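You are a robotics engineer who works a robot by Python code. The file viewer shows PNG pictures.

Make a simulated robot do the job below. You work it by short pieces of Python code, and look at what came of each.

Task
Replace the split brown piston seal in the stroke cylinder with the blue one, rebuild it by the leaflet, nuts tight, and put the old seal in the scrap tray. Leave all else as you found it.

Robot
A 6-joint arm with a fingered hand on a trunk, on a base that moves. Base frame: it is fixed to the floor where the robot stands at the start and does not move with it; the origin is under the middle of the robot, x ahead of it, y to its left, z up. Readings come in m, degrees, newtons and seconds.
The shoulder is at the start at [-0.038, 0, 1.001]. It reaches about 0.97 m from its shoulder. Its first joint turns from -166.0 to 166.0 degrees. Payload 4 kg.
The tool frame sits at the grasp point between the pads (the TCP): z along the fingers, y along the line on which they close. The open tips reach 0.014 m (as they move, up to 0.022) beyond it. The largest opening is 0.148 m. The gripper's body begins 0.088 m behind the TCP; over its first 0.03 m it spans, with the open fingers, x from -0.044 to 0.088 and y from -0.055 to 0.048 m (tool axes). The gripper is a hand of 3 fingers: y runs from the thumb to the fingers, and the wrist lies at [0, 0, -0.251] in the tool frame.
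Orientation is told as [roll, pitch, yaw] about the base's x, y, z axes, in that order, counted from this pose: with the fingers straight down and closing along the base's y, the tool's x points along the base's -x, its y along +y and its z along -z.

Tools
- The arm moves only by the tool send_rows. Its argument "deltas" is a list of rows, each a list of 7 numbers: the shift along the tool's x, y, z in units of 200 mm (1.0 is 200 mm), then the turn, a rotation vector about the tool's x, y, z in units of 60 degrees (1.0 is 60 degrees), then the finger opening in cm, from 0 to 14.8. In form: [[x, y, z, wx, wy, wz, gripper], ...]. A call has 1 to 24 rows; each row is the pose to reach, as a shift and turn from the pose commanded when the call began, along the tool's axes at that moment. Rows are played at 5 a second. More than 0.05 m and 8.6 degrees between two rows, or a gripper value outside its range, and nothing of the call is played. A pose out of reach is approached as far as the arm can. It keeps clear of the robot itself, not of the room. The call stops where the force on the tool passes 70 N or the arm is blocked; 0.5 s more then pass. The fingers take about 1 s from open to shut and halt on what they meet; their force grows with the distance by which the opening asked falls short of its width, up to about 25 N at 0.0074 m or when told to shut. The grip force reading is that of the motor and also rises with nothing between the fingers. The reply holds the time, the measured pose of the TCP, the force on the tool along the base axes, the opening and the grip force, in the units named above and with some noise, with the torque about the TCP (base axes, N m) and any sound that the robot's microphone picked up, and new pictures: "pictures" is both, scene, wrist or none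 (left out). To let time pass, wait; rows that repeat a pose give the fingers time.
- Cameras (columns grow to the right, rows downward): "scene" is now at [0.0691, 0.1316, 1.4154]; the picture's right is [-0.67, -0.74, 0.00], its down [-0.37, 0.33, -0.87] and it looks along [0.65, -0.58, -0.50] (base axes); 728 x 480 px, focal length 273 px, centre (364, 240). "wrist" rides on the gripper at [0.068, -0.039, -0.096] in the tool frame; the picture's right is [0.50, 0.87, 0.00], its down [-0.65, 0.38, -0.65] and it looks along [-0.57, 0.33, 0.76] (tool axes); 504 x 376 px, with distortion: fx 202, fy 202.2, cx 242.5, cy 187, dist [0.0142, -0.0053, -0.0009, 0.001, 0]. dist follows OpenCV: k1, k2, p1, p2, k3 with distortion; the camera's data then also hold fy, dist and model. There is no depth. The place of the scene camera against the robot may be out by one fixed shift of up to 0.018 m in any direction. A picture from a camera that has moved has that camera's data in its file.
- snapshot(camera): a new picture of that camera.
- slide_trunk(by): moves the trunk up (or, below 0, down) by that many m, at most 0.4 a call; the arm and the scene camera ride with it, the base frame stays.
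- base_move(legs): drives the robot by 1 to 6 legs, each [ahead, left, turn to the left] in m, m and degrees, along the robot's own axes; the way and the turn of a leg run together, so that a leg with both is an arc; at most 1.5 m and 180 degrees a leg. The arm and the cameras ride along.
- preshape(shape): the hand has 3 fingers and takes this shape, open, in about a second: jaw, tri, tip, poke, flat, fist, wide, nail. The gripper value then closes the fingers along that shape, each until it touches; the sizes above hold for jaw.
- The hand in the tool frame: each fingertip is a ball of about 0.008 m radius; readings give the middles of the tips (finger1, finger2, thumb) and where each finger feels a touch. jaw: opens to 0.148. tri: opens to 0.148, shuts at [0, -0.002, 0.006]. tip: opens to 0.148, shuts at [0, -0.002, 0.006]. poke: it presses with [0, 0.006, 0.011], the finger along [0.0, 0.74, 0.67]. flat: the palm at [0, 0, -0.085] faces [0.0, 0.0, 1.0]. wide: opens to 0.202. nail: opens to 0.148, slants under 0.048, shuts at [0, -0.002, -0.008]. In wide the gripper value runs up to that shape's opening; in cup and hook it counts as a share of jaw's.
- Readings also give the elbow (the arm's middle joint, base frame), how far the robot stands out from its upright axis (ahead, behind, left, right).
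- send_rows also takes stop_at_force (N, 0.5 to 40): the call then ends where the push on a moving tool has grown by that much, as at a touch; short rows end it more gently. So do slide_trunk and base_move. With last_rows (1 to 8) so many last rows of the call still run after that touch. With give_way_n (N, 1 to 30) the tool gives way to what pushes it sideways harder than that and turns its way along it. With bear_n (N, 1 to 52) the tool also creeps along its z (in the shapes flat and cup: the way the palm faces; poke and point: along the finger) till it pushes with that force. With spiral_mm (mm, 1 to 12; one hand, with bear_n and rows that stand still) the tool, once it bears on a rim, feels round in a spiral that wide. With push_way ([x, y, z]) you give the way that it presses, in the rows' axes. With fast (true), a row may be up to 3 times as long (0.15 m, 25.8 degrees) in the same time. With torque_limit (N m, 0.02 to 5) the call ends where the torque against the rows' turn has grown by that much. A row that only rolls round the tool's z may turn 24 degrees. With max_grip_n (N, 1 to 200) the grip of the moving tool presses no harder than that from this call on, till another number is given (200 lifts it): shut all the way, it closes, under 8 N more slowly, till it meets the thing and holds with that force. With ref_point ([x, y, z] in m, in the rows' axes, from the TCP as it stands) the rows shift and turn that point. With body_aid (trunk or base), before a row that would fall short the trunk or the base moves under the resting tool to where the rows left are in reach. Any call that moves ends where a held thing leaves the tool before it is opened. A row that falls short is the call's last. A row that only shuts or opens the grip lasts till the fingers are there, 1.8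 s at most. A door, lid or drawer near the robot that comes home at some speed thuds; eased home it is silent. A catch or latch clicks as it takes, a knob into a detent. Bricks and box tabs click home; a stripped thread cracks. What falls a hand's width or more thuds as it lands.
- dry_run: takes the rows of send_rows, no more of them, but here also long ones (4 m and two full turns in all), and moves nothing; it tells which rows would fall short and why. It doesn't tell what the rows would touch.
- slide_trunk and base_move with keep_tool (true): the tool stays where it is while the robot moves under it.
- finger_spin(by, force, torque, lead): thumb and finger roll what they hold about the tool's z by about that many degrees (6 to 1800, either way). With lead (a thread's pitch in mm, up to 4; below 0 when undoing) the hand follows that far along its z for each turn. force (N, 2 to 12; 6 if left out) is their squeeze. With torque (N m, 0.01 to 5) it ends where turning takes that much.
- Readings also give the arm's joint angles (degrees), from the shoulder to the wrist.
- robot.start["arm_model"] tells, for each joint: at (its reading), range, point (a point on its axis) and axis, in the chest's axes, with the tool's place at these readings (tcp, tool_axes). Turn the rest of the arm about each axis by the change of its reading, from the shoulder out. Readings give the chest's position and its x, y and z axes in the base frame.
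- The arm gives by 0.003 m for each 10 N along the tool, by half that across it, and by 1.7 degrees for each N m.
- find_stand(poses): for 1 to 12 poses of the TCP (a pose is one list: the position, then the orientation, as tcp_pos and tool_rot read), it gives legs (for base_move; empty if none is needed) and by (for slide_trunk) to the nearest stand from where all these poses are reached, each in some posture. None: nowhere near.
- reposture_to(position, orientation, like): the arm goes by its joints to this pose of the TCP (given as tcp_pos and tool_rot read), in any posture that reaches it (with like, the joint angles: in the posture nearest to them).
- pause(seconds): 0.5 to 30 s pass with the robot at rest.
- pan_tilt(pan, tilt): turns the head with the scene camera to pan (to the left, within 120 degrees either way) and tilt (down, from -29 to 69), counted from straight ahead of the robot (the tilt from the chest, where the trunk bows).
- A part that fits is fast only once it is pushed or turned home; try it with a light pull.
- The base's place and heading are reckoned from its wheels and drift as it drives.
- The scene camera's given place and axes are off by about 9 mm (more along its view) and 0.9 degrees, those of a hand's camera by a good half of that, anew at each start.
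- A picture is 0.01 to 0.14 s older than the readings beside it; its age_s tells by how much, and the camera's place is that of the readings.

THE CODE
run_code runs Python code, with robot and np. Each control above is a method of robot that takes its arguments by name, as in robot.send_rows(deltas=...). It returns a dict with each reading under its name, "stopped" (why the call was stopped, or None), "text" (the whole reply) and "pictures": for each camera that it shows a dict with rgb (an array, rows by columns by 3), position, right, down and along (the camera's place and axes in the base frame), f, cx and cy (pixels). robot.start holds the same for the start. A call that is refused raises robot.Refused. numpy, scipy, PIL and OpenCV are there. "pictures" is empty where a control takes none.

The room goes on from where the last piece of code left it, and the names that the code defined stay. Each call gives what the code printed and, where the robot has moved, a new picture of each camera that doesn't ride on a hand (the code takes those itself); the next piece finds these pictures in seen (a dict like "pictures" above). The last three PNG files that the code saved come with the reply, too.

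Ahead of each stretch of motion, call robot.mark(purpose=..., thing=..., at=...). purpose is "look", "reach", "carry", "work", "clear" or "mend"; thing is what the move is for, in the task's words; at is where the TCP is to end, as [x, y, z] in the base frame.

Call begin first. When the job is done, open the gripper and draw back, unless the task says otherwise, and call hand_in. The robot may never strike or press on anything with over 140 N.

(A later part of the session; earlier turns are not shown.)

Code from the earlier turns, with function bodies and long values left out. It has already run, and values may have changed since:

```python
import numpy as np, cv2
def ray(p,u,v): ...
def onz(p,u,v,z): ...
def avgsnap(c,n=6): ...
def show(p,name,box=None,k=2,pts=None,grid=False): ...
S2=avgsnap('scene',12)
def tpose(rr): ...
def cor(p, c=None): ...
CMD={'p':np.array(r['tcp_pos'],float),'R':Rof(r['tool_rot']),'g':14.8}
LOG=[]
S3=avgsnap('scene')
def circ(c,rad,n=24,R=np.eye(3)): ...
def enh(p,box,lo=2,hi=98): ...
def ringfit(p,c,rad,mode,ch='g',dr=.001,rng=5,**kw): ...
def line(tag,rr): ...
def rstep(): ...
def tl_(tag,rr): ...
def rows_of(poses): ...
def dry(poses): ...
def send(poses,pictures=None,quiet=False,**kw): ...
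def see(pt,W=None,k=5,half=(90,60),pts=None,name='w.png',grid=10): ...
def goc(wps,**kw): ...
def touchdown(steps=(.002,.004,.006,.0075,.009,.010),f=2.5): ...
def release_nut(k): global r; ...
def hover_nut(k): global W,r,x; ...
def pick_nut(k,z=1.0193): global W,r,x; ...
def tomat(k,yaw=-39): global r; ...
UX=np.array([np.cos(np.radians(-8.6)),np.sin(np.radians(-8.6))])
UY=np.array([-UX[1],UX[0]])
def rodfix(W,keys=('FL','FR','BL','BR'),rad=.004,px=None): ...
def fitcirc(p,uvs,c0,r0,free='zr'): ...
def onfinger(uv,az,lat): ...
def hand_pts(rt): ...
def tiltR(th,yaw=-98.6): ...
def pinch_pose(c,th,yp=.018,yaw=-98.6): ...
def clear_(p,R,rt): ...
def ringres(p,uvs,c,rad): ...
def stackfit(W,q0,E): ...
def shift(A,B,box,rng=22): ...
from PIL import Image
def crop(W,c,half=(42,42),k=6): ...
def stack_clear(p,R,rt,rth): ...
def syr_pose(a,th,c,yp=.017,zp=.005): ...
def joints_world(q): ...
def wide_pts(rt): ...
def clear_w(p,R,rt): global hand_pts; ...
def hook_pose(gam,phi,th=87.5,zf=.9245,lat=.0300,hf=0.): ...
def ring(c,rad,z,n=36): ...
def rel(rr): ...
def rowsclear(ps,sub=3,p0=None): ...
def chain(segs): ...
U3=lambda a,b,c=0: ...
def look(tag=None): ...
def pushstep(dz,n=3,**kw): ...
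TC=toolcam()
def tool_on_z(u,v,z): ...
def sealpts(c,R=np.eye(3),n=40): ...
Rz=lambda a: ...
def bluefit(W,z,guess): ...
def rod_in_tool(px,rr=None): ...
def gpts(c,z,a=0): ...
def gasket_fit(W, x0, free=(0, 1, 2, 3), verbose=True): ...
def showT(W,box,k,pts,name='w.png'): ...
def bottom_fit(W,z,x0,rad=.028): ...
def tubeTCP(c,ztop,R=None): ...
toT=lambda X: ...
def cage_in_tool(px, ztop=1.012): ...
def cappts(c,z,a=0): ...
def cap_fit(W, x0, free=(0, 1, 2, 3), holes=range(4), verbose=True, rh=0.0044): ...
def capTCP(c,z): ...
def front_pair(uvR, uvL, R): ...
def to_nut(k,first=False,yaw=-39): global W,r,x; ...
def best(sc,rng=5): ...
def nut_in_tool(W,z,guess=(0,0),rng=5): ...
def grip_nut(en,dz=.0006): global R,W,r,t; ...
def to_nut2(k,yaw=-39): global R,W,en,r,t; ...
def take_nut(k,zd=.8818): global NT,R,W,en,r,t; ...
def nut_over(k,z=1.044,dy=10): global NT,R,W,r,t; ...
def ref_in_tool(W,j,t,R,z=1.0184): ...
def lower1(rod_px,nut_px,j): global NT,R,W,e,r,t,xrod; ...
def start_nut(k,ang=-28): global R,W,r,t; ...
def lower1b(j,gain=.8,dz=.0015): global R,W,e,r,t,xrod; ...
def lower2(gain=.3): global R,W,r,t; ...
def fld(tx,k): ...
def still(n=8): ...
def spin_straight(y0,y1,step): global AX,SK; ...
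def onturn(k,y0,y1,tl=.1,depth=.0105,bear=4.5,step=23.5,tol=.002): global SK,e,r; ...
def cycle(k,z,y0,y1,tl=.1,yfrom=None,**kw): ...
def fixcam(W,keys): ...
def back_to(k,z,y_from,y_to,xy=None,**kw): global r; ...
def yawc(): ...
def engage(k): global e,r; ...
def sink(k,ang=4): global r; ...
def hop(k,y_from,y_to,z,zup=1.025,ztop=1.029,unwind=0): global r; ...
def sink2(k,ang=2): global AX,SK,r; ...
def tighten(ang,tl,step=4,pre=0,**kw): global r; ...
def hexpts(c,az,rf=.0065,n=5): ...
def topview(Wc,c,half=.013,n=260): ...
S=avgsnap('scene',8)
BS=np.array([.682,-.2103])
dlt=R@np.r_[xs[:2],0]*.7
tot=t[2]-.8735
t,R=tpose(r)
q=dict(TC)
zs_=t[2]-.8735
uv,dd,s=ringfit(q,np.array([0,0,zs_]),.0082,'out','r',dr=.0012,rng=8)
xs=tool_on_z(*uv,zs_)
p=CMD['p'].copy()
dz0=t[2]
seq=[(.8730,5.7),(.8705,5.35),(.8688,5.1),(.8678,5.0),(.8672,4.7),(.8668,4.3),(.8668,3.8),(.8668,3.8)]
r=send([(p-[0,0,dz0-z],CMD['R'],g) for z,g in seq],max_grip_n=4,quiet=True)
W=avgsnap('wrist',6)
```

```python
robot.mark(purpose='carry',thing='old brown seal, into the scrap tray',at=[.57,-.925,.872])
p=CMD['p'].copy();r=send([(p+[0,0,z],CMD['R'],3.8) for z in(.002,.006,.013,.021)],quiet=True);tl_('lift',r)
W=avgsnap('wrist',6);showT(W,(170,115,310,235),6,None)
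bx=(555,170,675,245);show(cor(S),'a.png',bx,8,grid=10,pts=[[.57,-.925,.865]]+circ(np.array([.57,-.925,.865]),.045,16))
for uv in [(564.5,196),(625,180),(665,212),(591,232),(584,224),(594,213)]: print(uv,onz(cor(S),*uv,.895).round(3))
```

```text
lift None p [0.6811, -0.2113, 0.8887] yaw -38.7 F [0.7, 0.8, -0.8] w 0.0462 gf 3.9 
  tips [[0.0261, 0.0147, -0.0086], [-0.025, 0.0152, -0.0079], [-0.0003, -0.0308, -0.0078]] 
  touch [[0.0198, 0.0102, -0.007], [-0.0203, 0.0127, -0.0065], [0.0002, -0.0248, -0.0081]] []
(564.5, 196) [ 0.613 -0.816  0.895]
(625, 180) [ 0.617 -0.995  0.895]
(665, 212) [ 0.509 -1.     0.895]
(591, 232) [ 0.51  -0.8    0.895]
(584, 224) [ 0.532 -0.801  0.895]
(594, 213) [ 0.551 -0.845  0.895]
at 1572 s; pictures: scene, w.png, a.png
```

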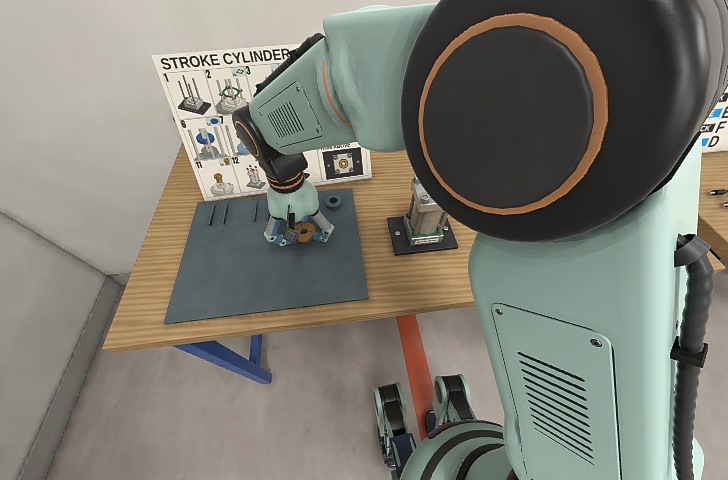

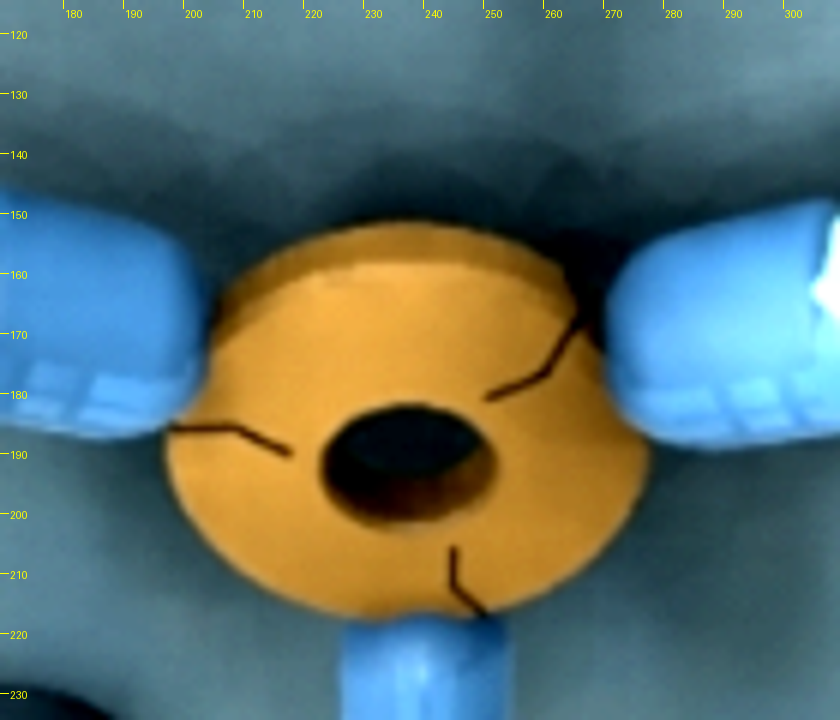

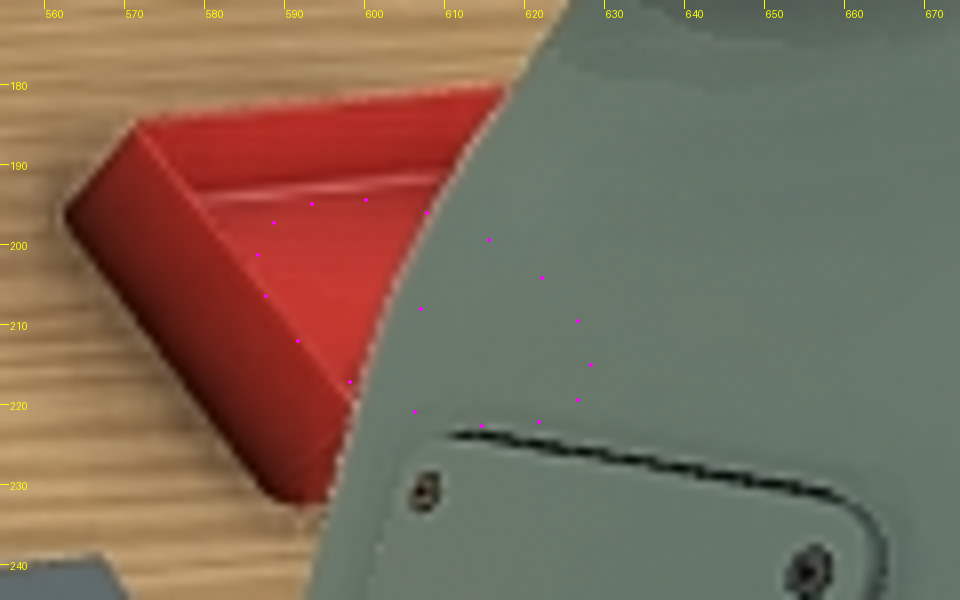

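```python
TR=np.array([.557,-.922]);p=CMD['p'].copy()
r=goc([[p[0]-.02,p[1]-.01,1.0],[.56,-.40,1.08],[.55,-.62,1.06],[TR[0],TR[1],.99],[TR[0],TR[1],.925]],v=.22,blend=[.05,.07,.08,.04],hold=1);tl_('hover',r)
W=avgsnap('wrist',8);t,R=tpose(r);show(cor(W),'w.png',None,2,grid=20,pts=circ(np.r_[TR,.865],.0246,16))
```

```text
hover None p [0.5578, -0.9231, 0.9277] yaw -38.7 F [0.4, -0.2, 0.2] w 0.0464 gf 3.9 
  tips [[0.0247, 0.0143, -0.0089], [-0.0251, 0.0144, -0.0092], [-0.0003, -0.0308, -0.0078]] 
  touch [[0.0199, 0.0107, -0.0079], [-0.0204, 0.012, -0.0081], [0.0001, -0.0256, -0.0078]] []
at 1579 s; pictures: scene, w.png
```

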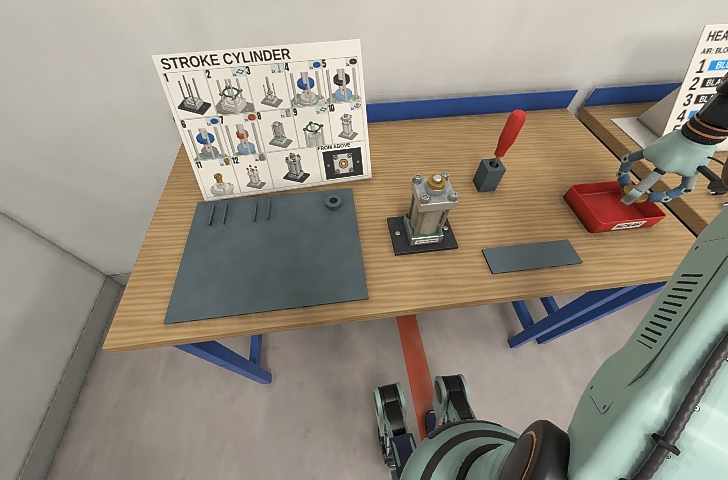

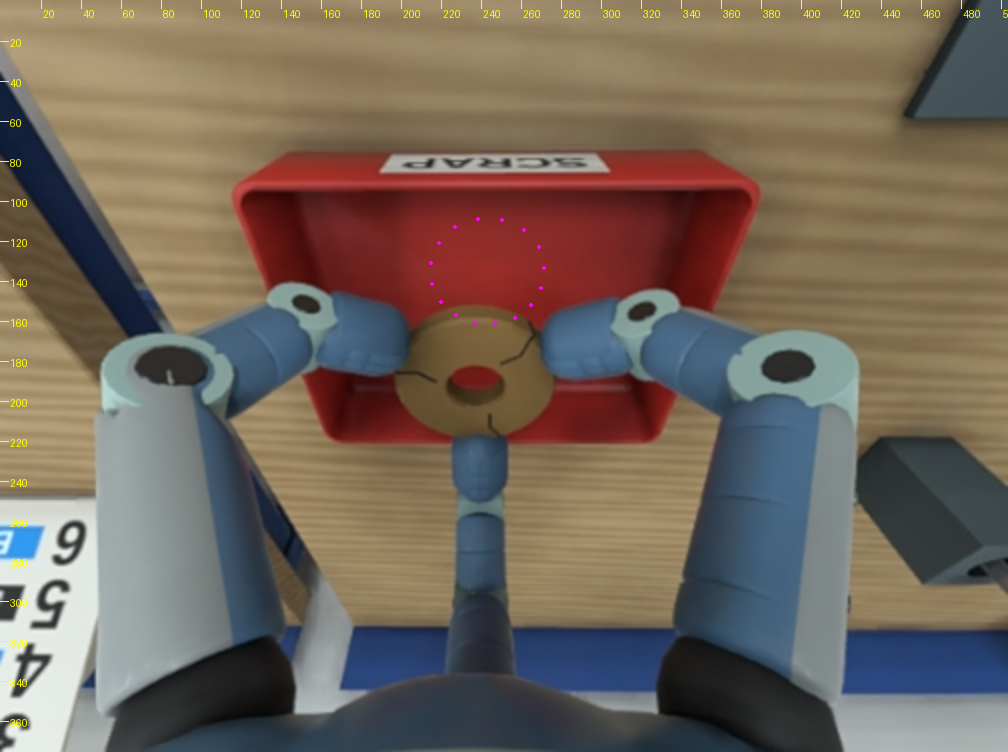

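```python
Wc=cor(W)
for nm,uv in dict(front=(245,94),back=(245,218),fl=(373,97),fr=(121,97),bl=(325,218),br=(166,218)).items():
    X=onz(Wc,*uv,.895);print(nm,((X[:2]-t[:2])@UX).round(4),((X[:2]-t[:2])@UY).round(4))
# finger joints: cut the rays with the finger's plane (its side face ~8 mm toward the camera)
a=np.radians(30);dr_=np.array([np.cos(a),np.sin(a),0]);nr=np.array([np.sin(a),-np.cos(a),0])
for uv in [(320,155),(393,182),(305,172),(350,192),(428,183),(338,150)]:
    o,d_=ray(TC,*uv)
    for off in (.008,0):
        X=o+d_*(off-o@nr)/(d_@nr);print(uv,off,'r',round(X@dr_,4),'z',round(X[2],4),end=' | ')
    print()
```

```text
front -0.045 0.0021
back 0.0697 0.0028
fl -0.0428 0.0803
fr -0.0432 -0.0742
bl 0.0696 0.0809
br 0.0698 -0.0748
(320, 155) 0.008 r 0.0495 z -0.0161 | (320, 155) 0 r 0.0503 z -0.0057 | 
(393, 182) 0.008 r 0.0652 z -0.0459 | (393, 182) 0 r 0.068 z -0.0392 | 
(305, 172) 0.008 r 0.0404 z -0.0233 | (305, 172) 0 r 0.0401 z -0.0138 | 
(350, 192) 0.008 r 0.0523 z -0.0436 | (350, 192) 0 r 0.0535 z -0.0367 | 
(428, 183) 0.008 r 0.0723 z -0.0507 | (428, 183) 0 r 0.076 z -0.0447 | 
(338, 150) 0.008 r 0.0571 z -0.0181 | (338, 150) 0 r 0.0589 z -0.0079 |
at 1579 s; pictures: none, as the robot has not moved
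```

```python
p=CMD['p'].copy()-np.r_[UX[:2],0]*.001;tot=t[2]-.888
r=send([(p-[0,0,tot*s],CMD['R'],3.8) for s in(.15,.42,.72,1)],quiet=True);line('down',r)
p=CMD['p'].copy();tot=tpose(r)[0][2]-.868
r=send([(p-[0,0,tot*s],CMD['R'],3.8) for s in(.22,.44,.65,.83,.95,1)],stop_at_force=2.5,quiet=True);tl_('in',r)
W=avgsnap('wrist',4);show(cor(W),'w.png',None,2)
```

```text
down None yaw -38.7 p [0.5554, -0.9241, 0.8872] F [0.7, 0.4, 0.1] Tz -0.01 w 0.0464 4.3 []
in None p [0.556, -0.9245, 0.868] yaw -38.7 F [-0.1, 0.2, 0.4] w 0.0464 gf 4.4 
  tips [[0.0261, 0.014, -0.0095], [-0.0246, 0.0151, -0.0094], [-0.0003, -0.0308, -0.0078]] 
  touch [[0.0202, 0.0101, -0.0073], [-0.0204, 0.0118, -0.0076], [0.0001, -0.025, -0.0079]] []
at 1581 s; pictures: scene, w.png
```

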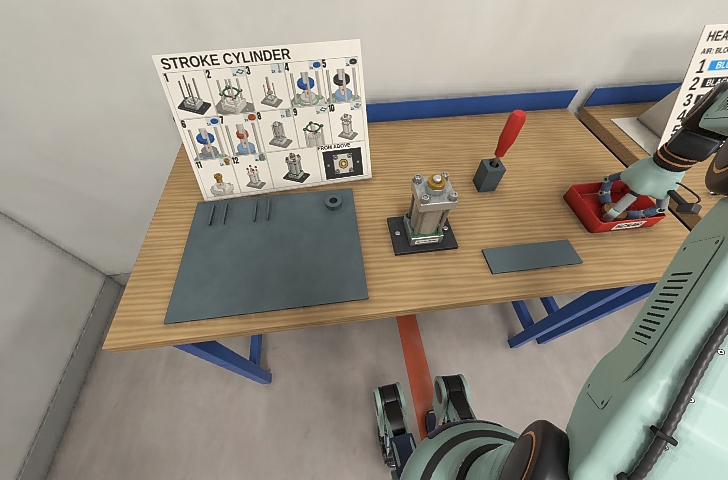

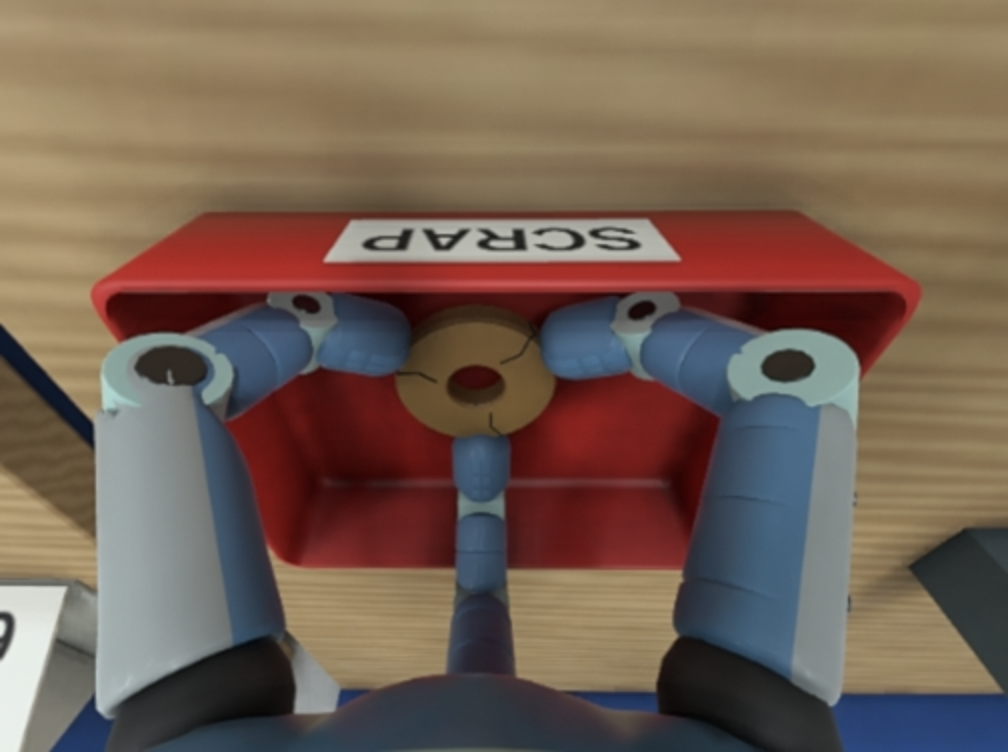

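```python
robot.mark(purpose='clear',thing='old brown seal in the scrap tray',at=[.50,-.90,1.05])
p=CMD['p'].copy()
r=send([(p,CMD['R'],4.6),(p+[0,0,.001],CMD['R'],5.1),(p+[0,0,.003],CMD['R'],5.4),(p+[0,0,.009],CMD['R'],5.4)],quiet=True);tl_('open',r)
p=CMD['p'].copy()
r=goc([[p[0],p[1],.98],[.50,-.90,1.05]],g=8,gspan=(.35,1),v=.16,blend=.04,hold=1);tl_('clear',r)
W=avgsnap('wrist',6);show(W,'w.png',None,2)
S=avgsnap('scene',16);show(S,'a.png',None,2)
```

```text
open None p [0.5554, -0.9241, 0.8774] yaw -38.7 F [0.1, -0.4, -0.3] w 0.052 gf 0.0 
  tips [[0.0299, 0.0168, -0.0043], [-0.0295, 0.0178, -0.0048], [0.0004, -0.0348, -0.0046]] 
  touch None []
clear None p [0.5, -0.9003, 1.0546] yaw -38.7 F [0.1, -0.7, 0.1] w 0.08 gf 0.1 
  tips [[0.0409, 0.0236, 0.0059], [-0.0412, 0.0242, 0.0063], [-0.0002, -0.0483, 0.0058]] 
  touch None []
at 1585 s; pictures: scene, w.png, a.png
```

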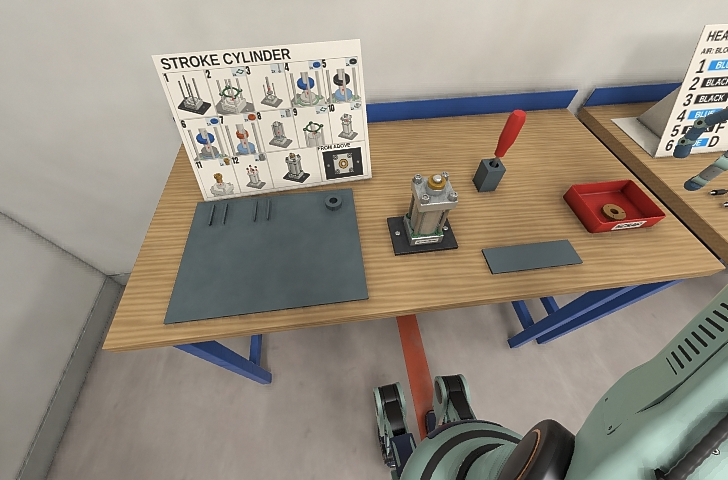

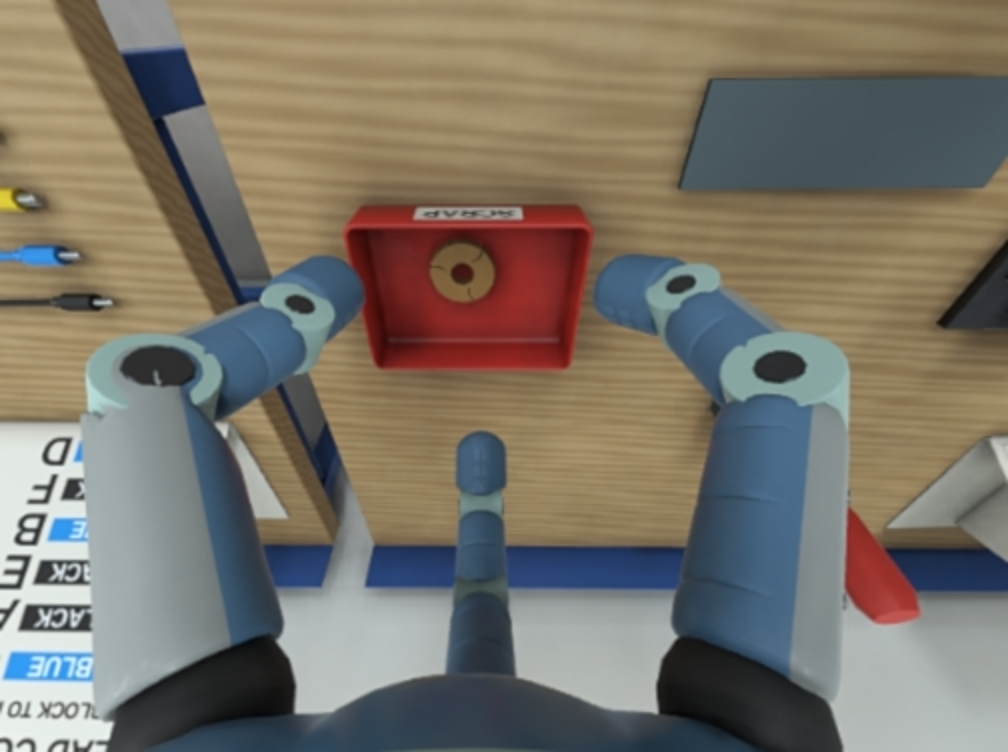

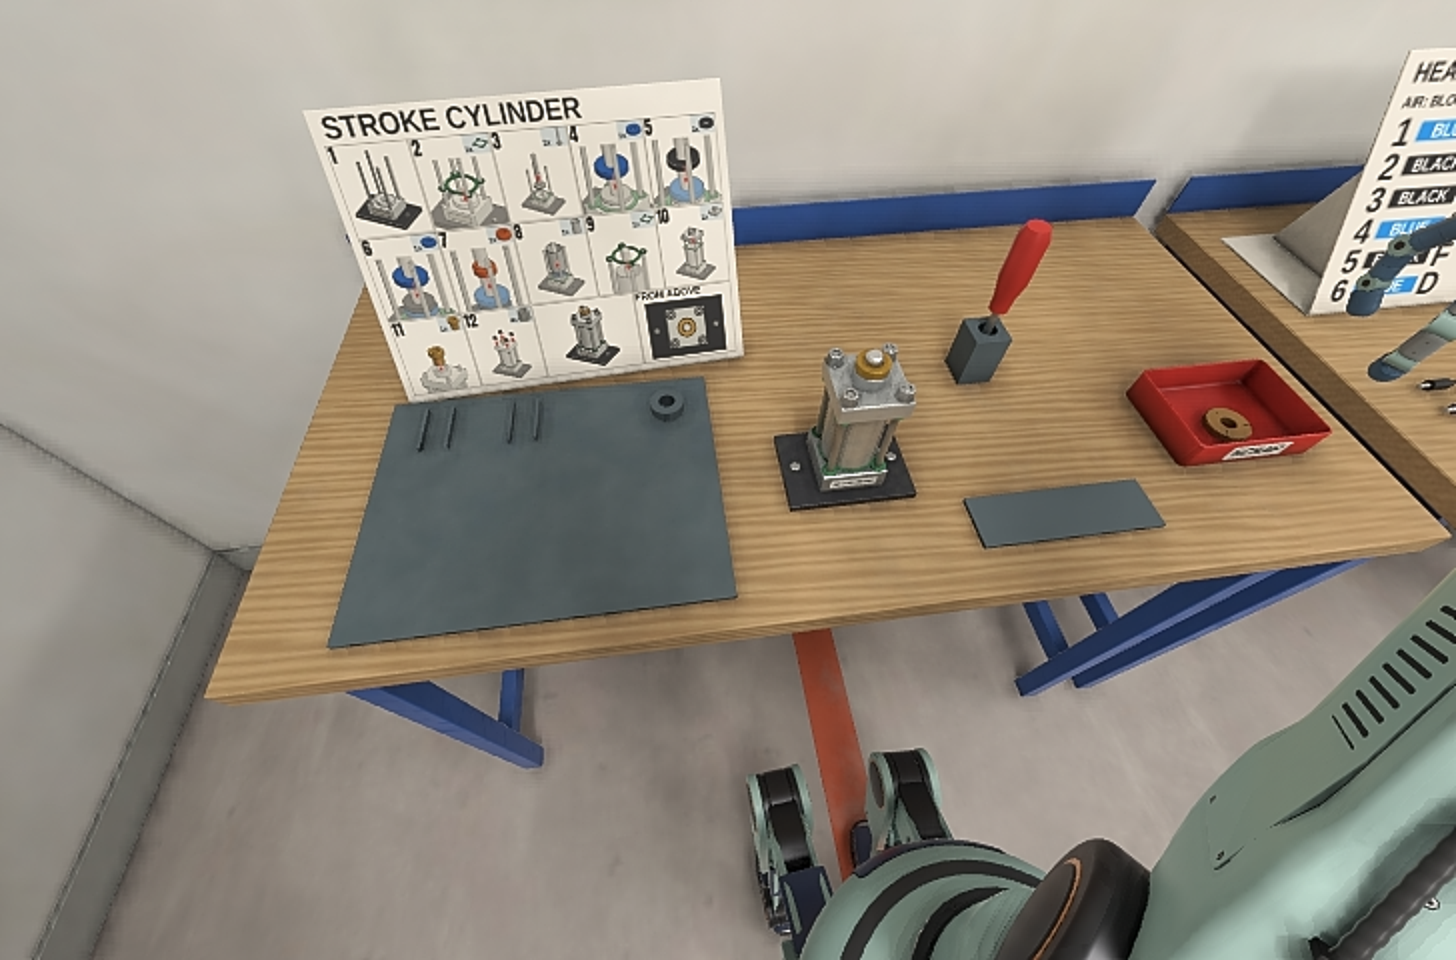

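```python
S=avgsnap('scene',24)
bx=(130,30,700,340)
A=[np.array(Image.fromarray(p_['rgb']).crop(bx).resize((1140,620),Image.BICUBIC)) for p_ in (S2,S)]
Image.fromarray(np.vstack(A)).save('a.png')
bx=(380,160,470,265)
A=[np.array(Image.fromarray(enh(p_,bx)['rgb']).crop(bx).resize((630,735),Image.BICUBIC)) for p_ in (S3,S)]
Image.fromarray(np.hstack(A)).save('w.png')
print([ (fld(tx,'time_s'),l) for tx in LOG for l in tx.split('\n') if 'sound' in l or 'heard' in l])
```

```text
[('870.4', 'heard: pop'), ('1015.2', 'heard: snap')]
at 1585 s; pictures: a.png, w.png
```

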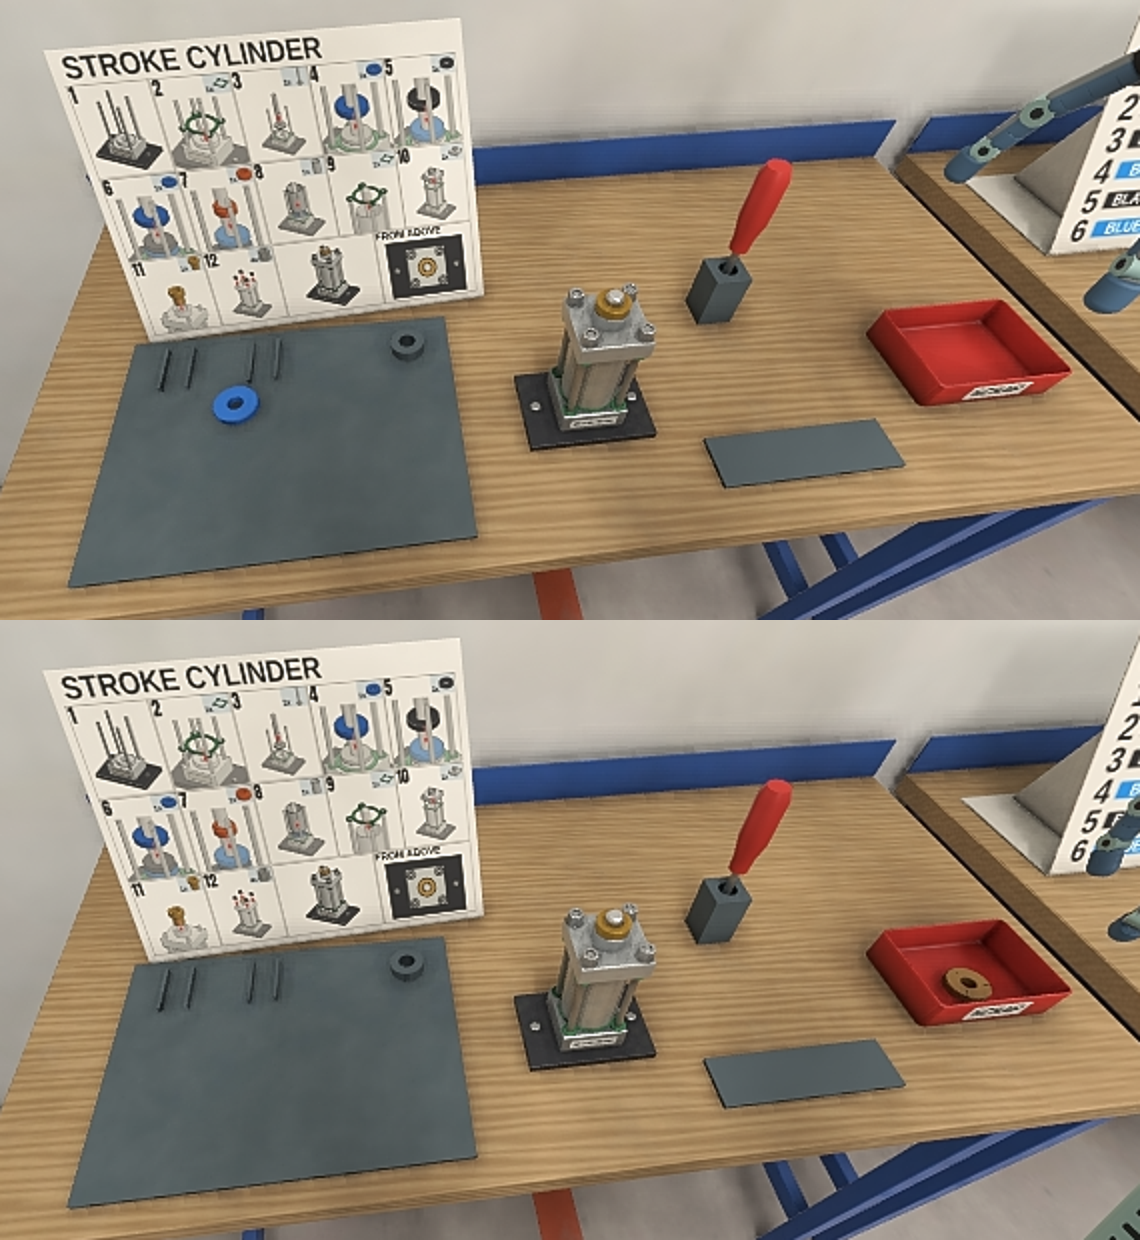

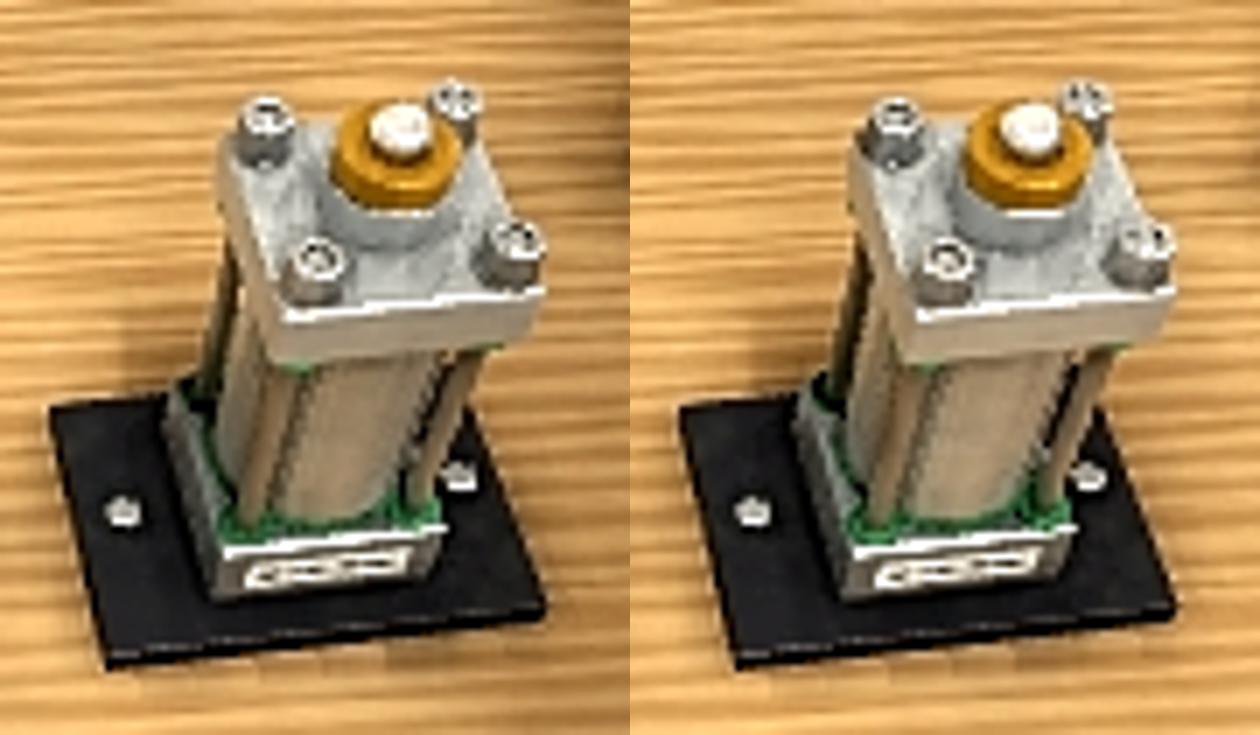

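Request:
hand_in()

```text
Handed in.
```

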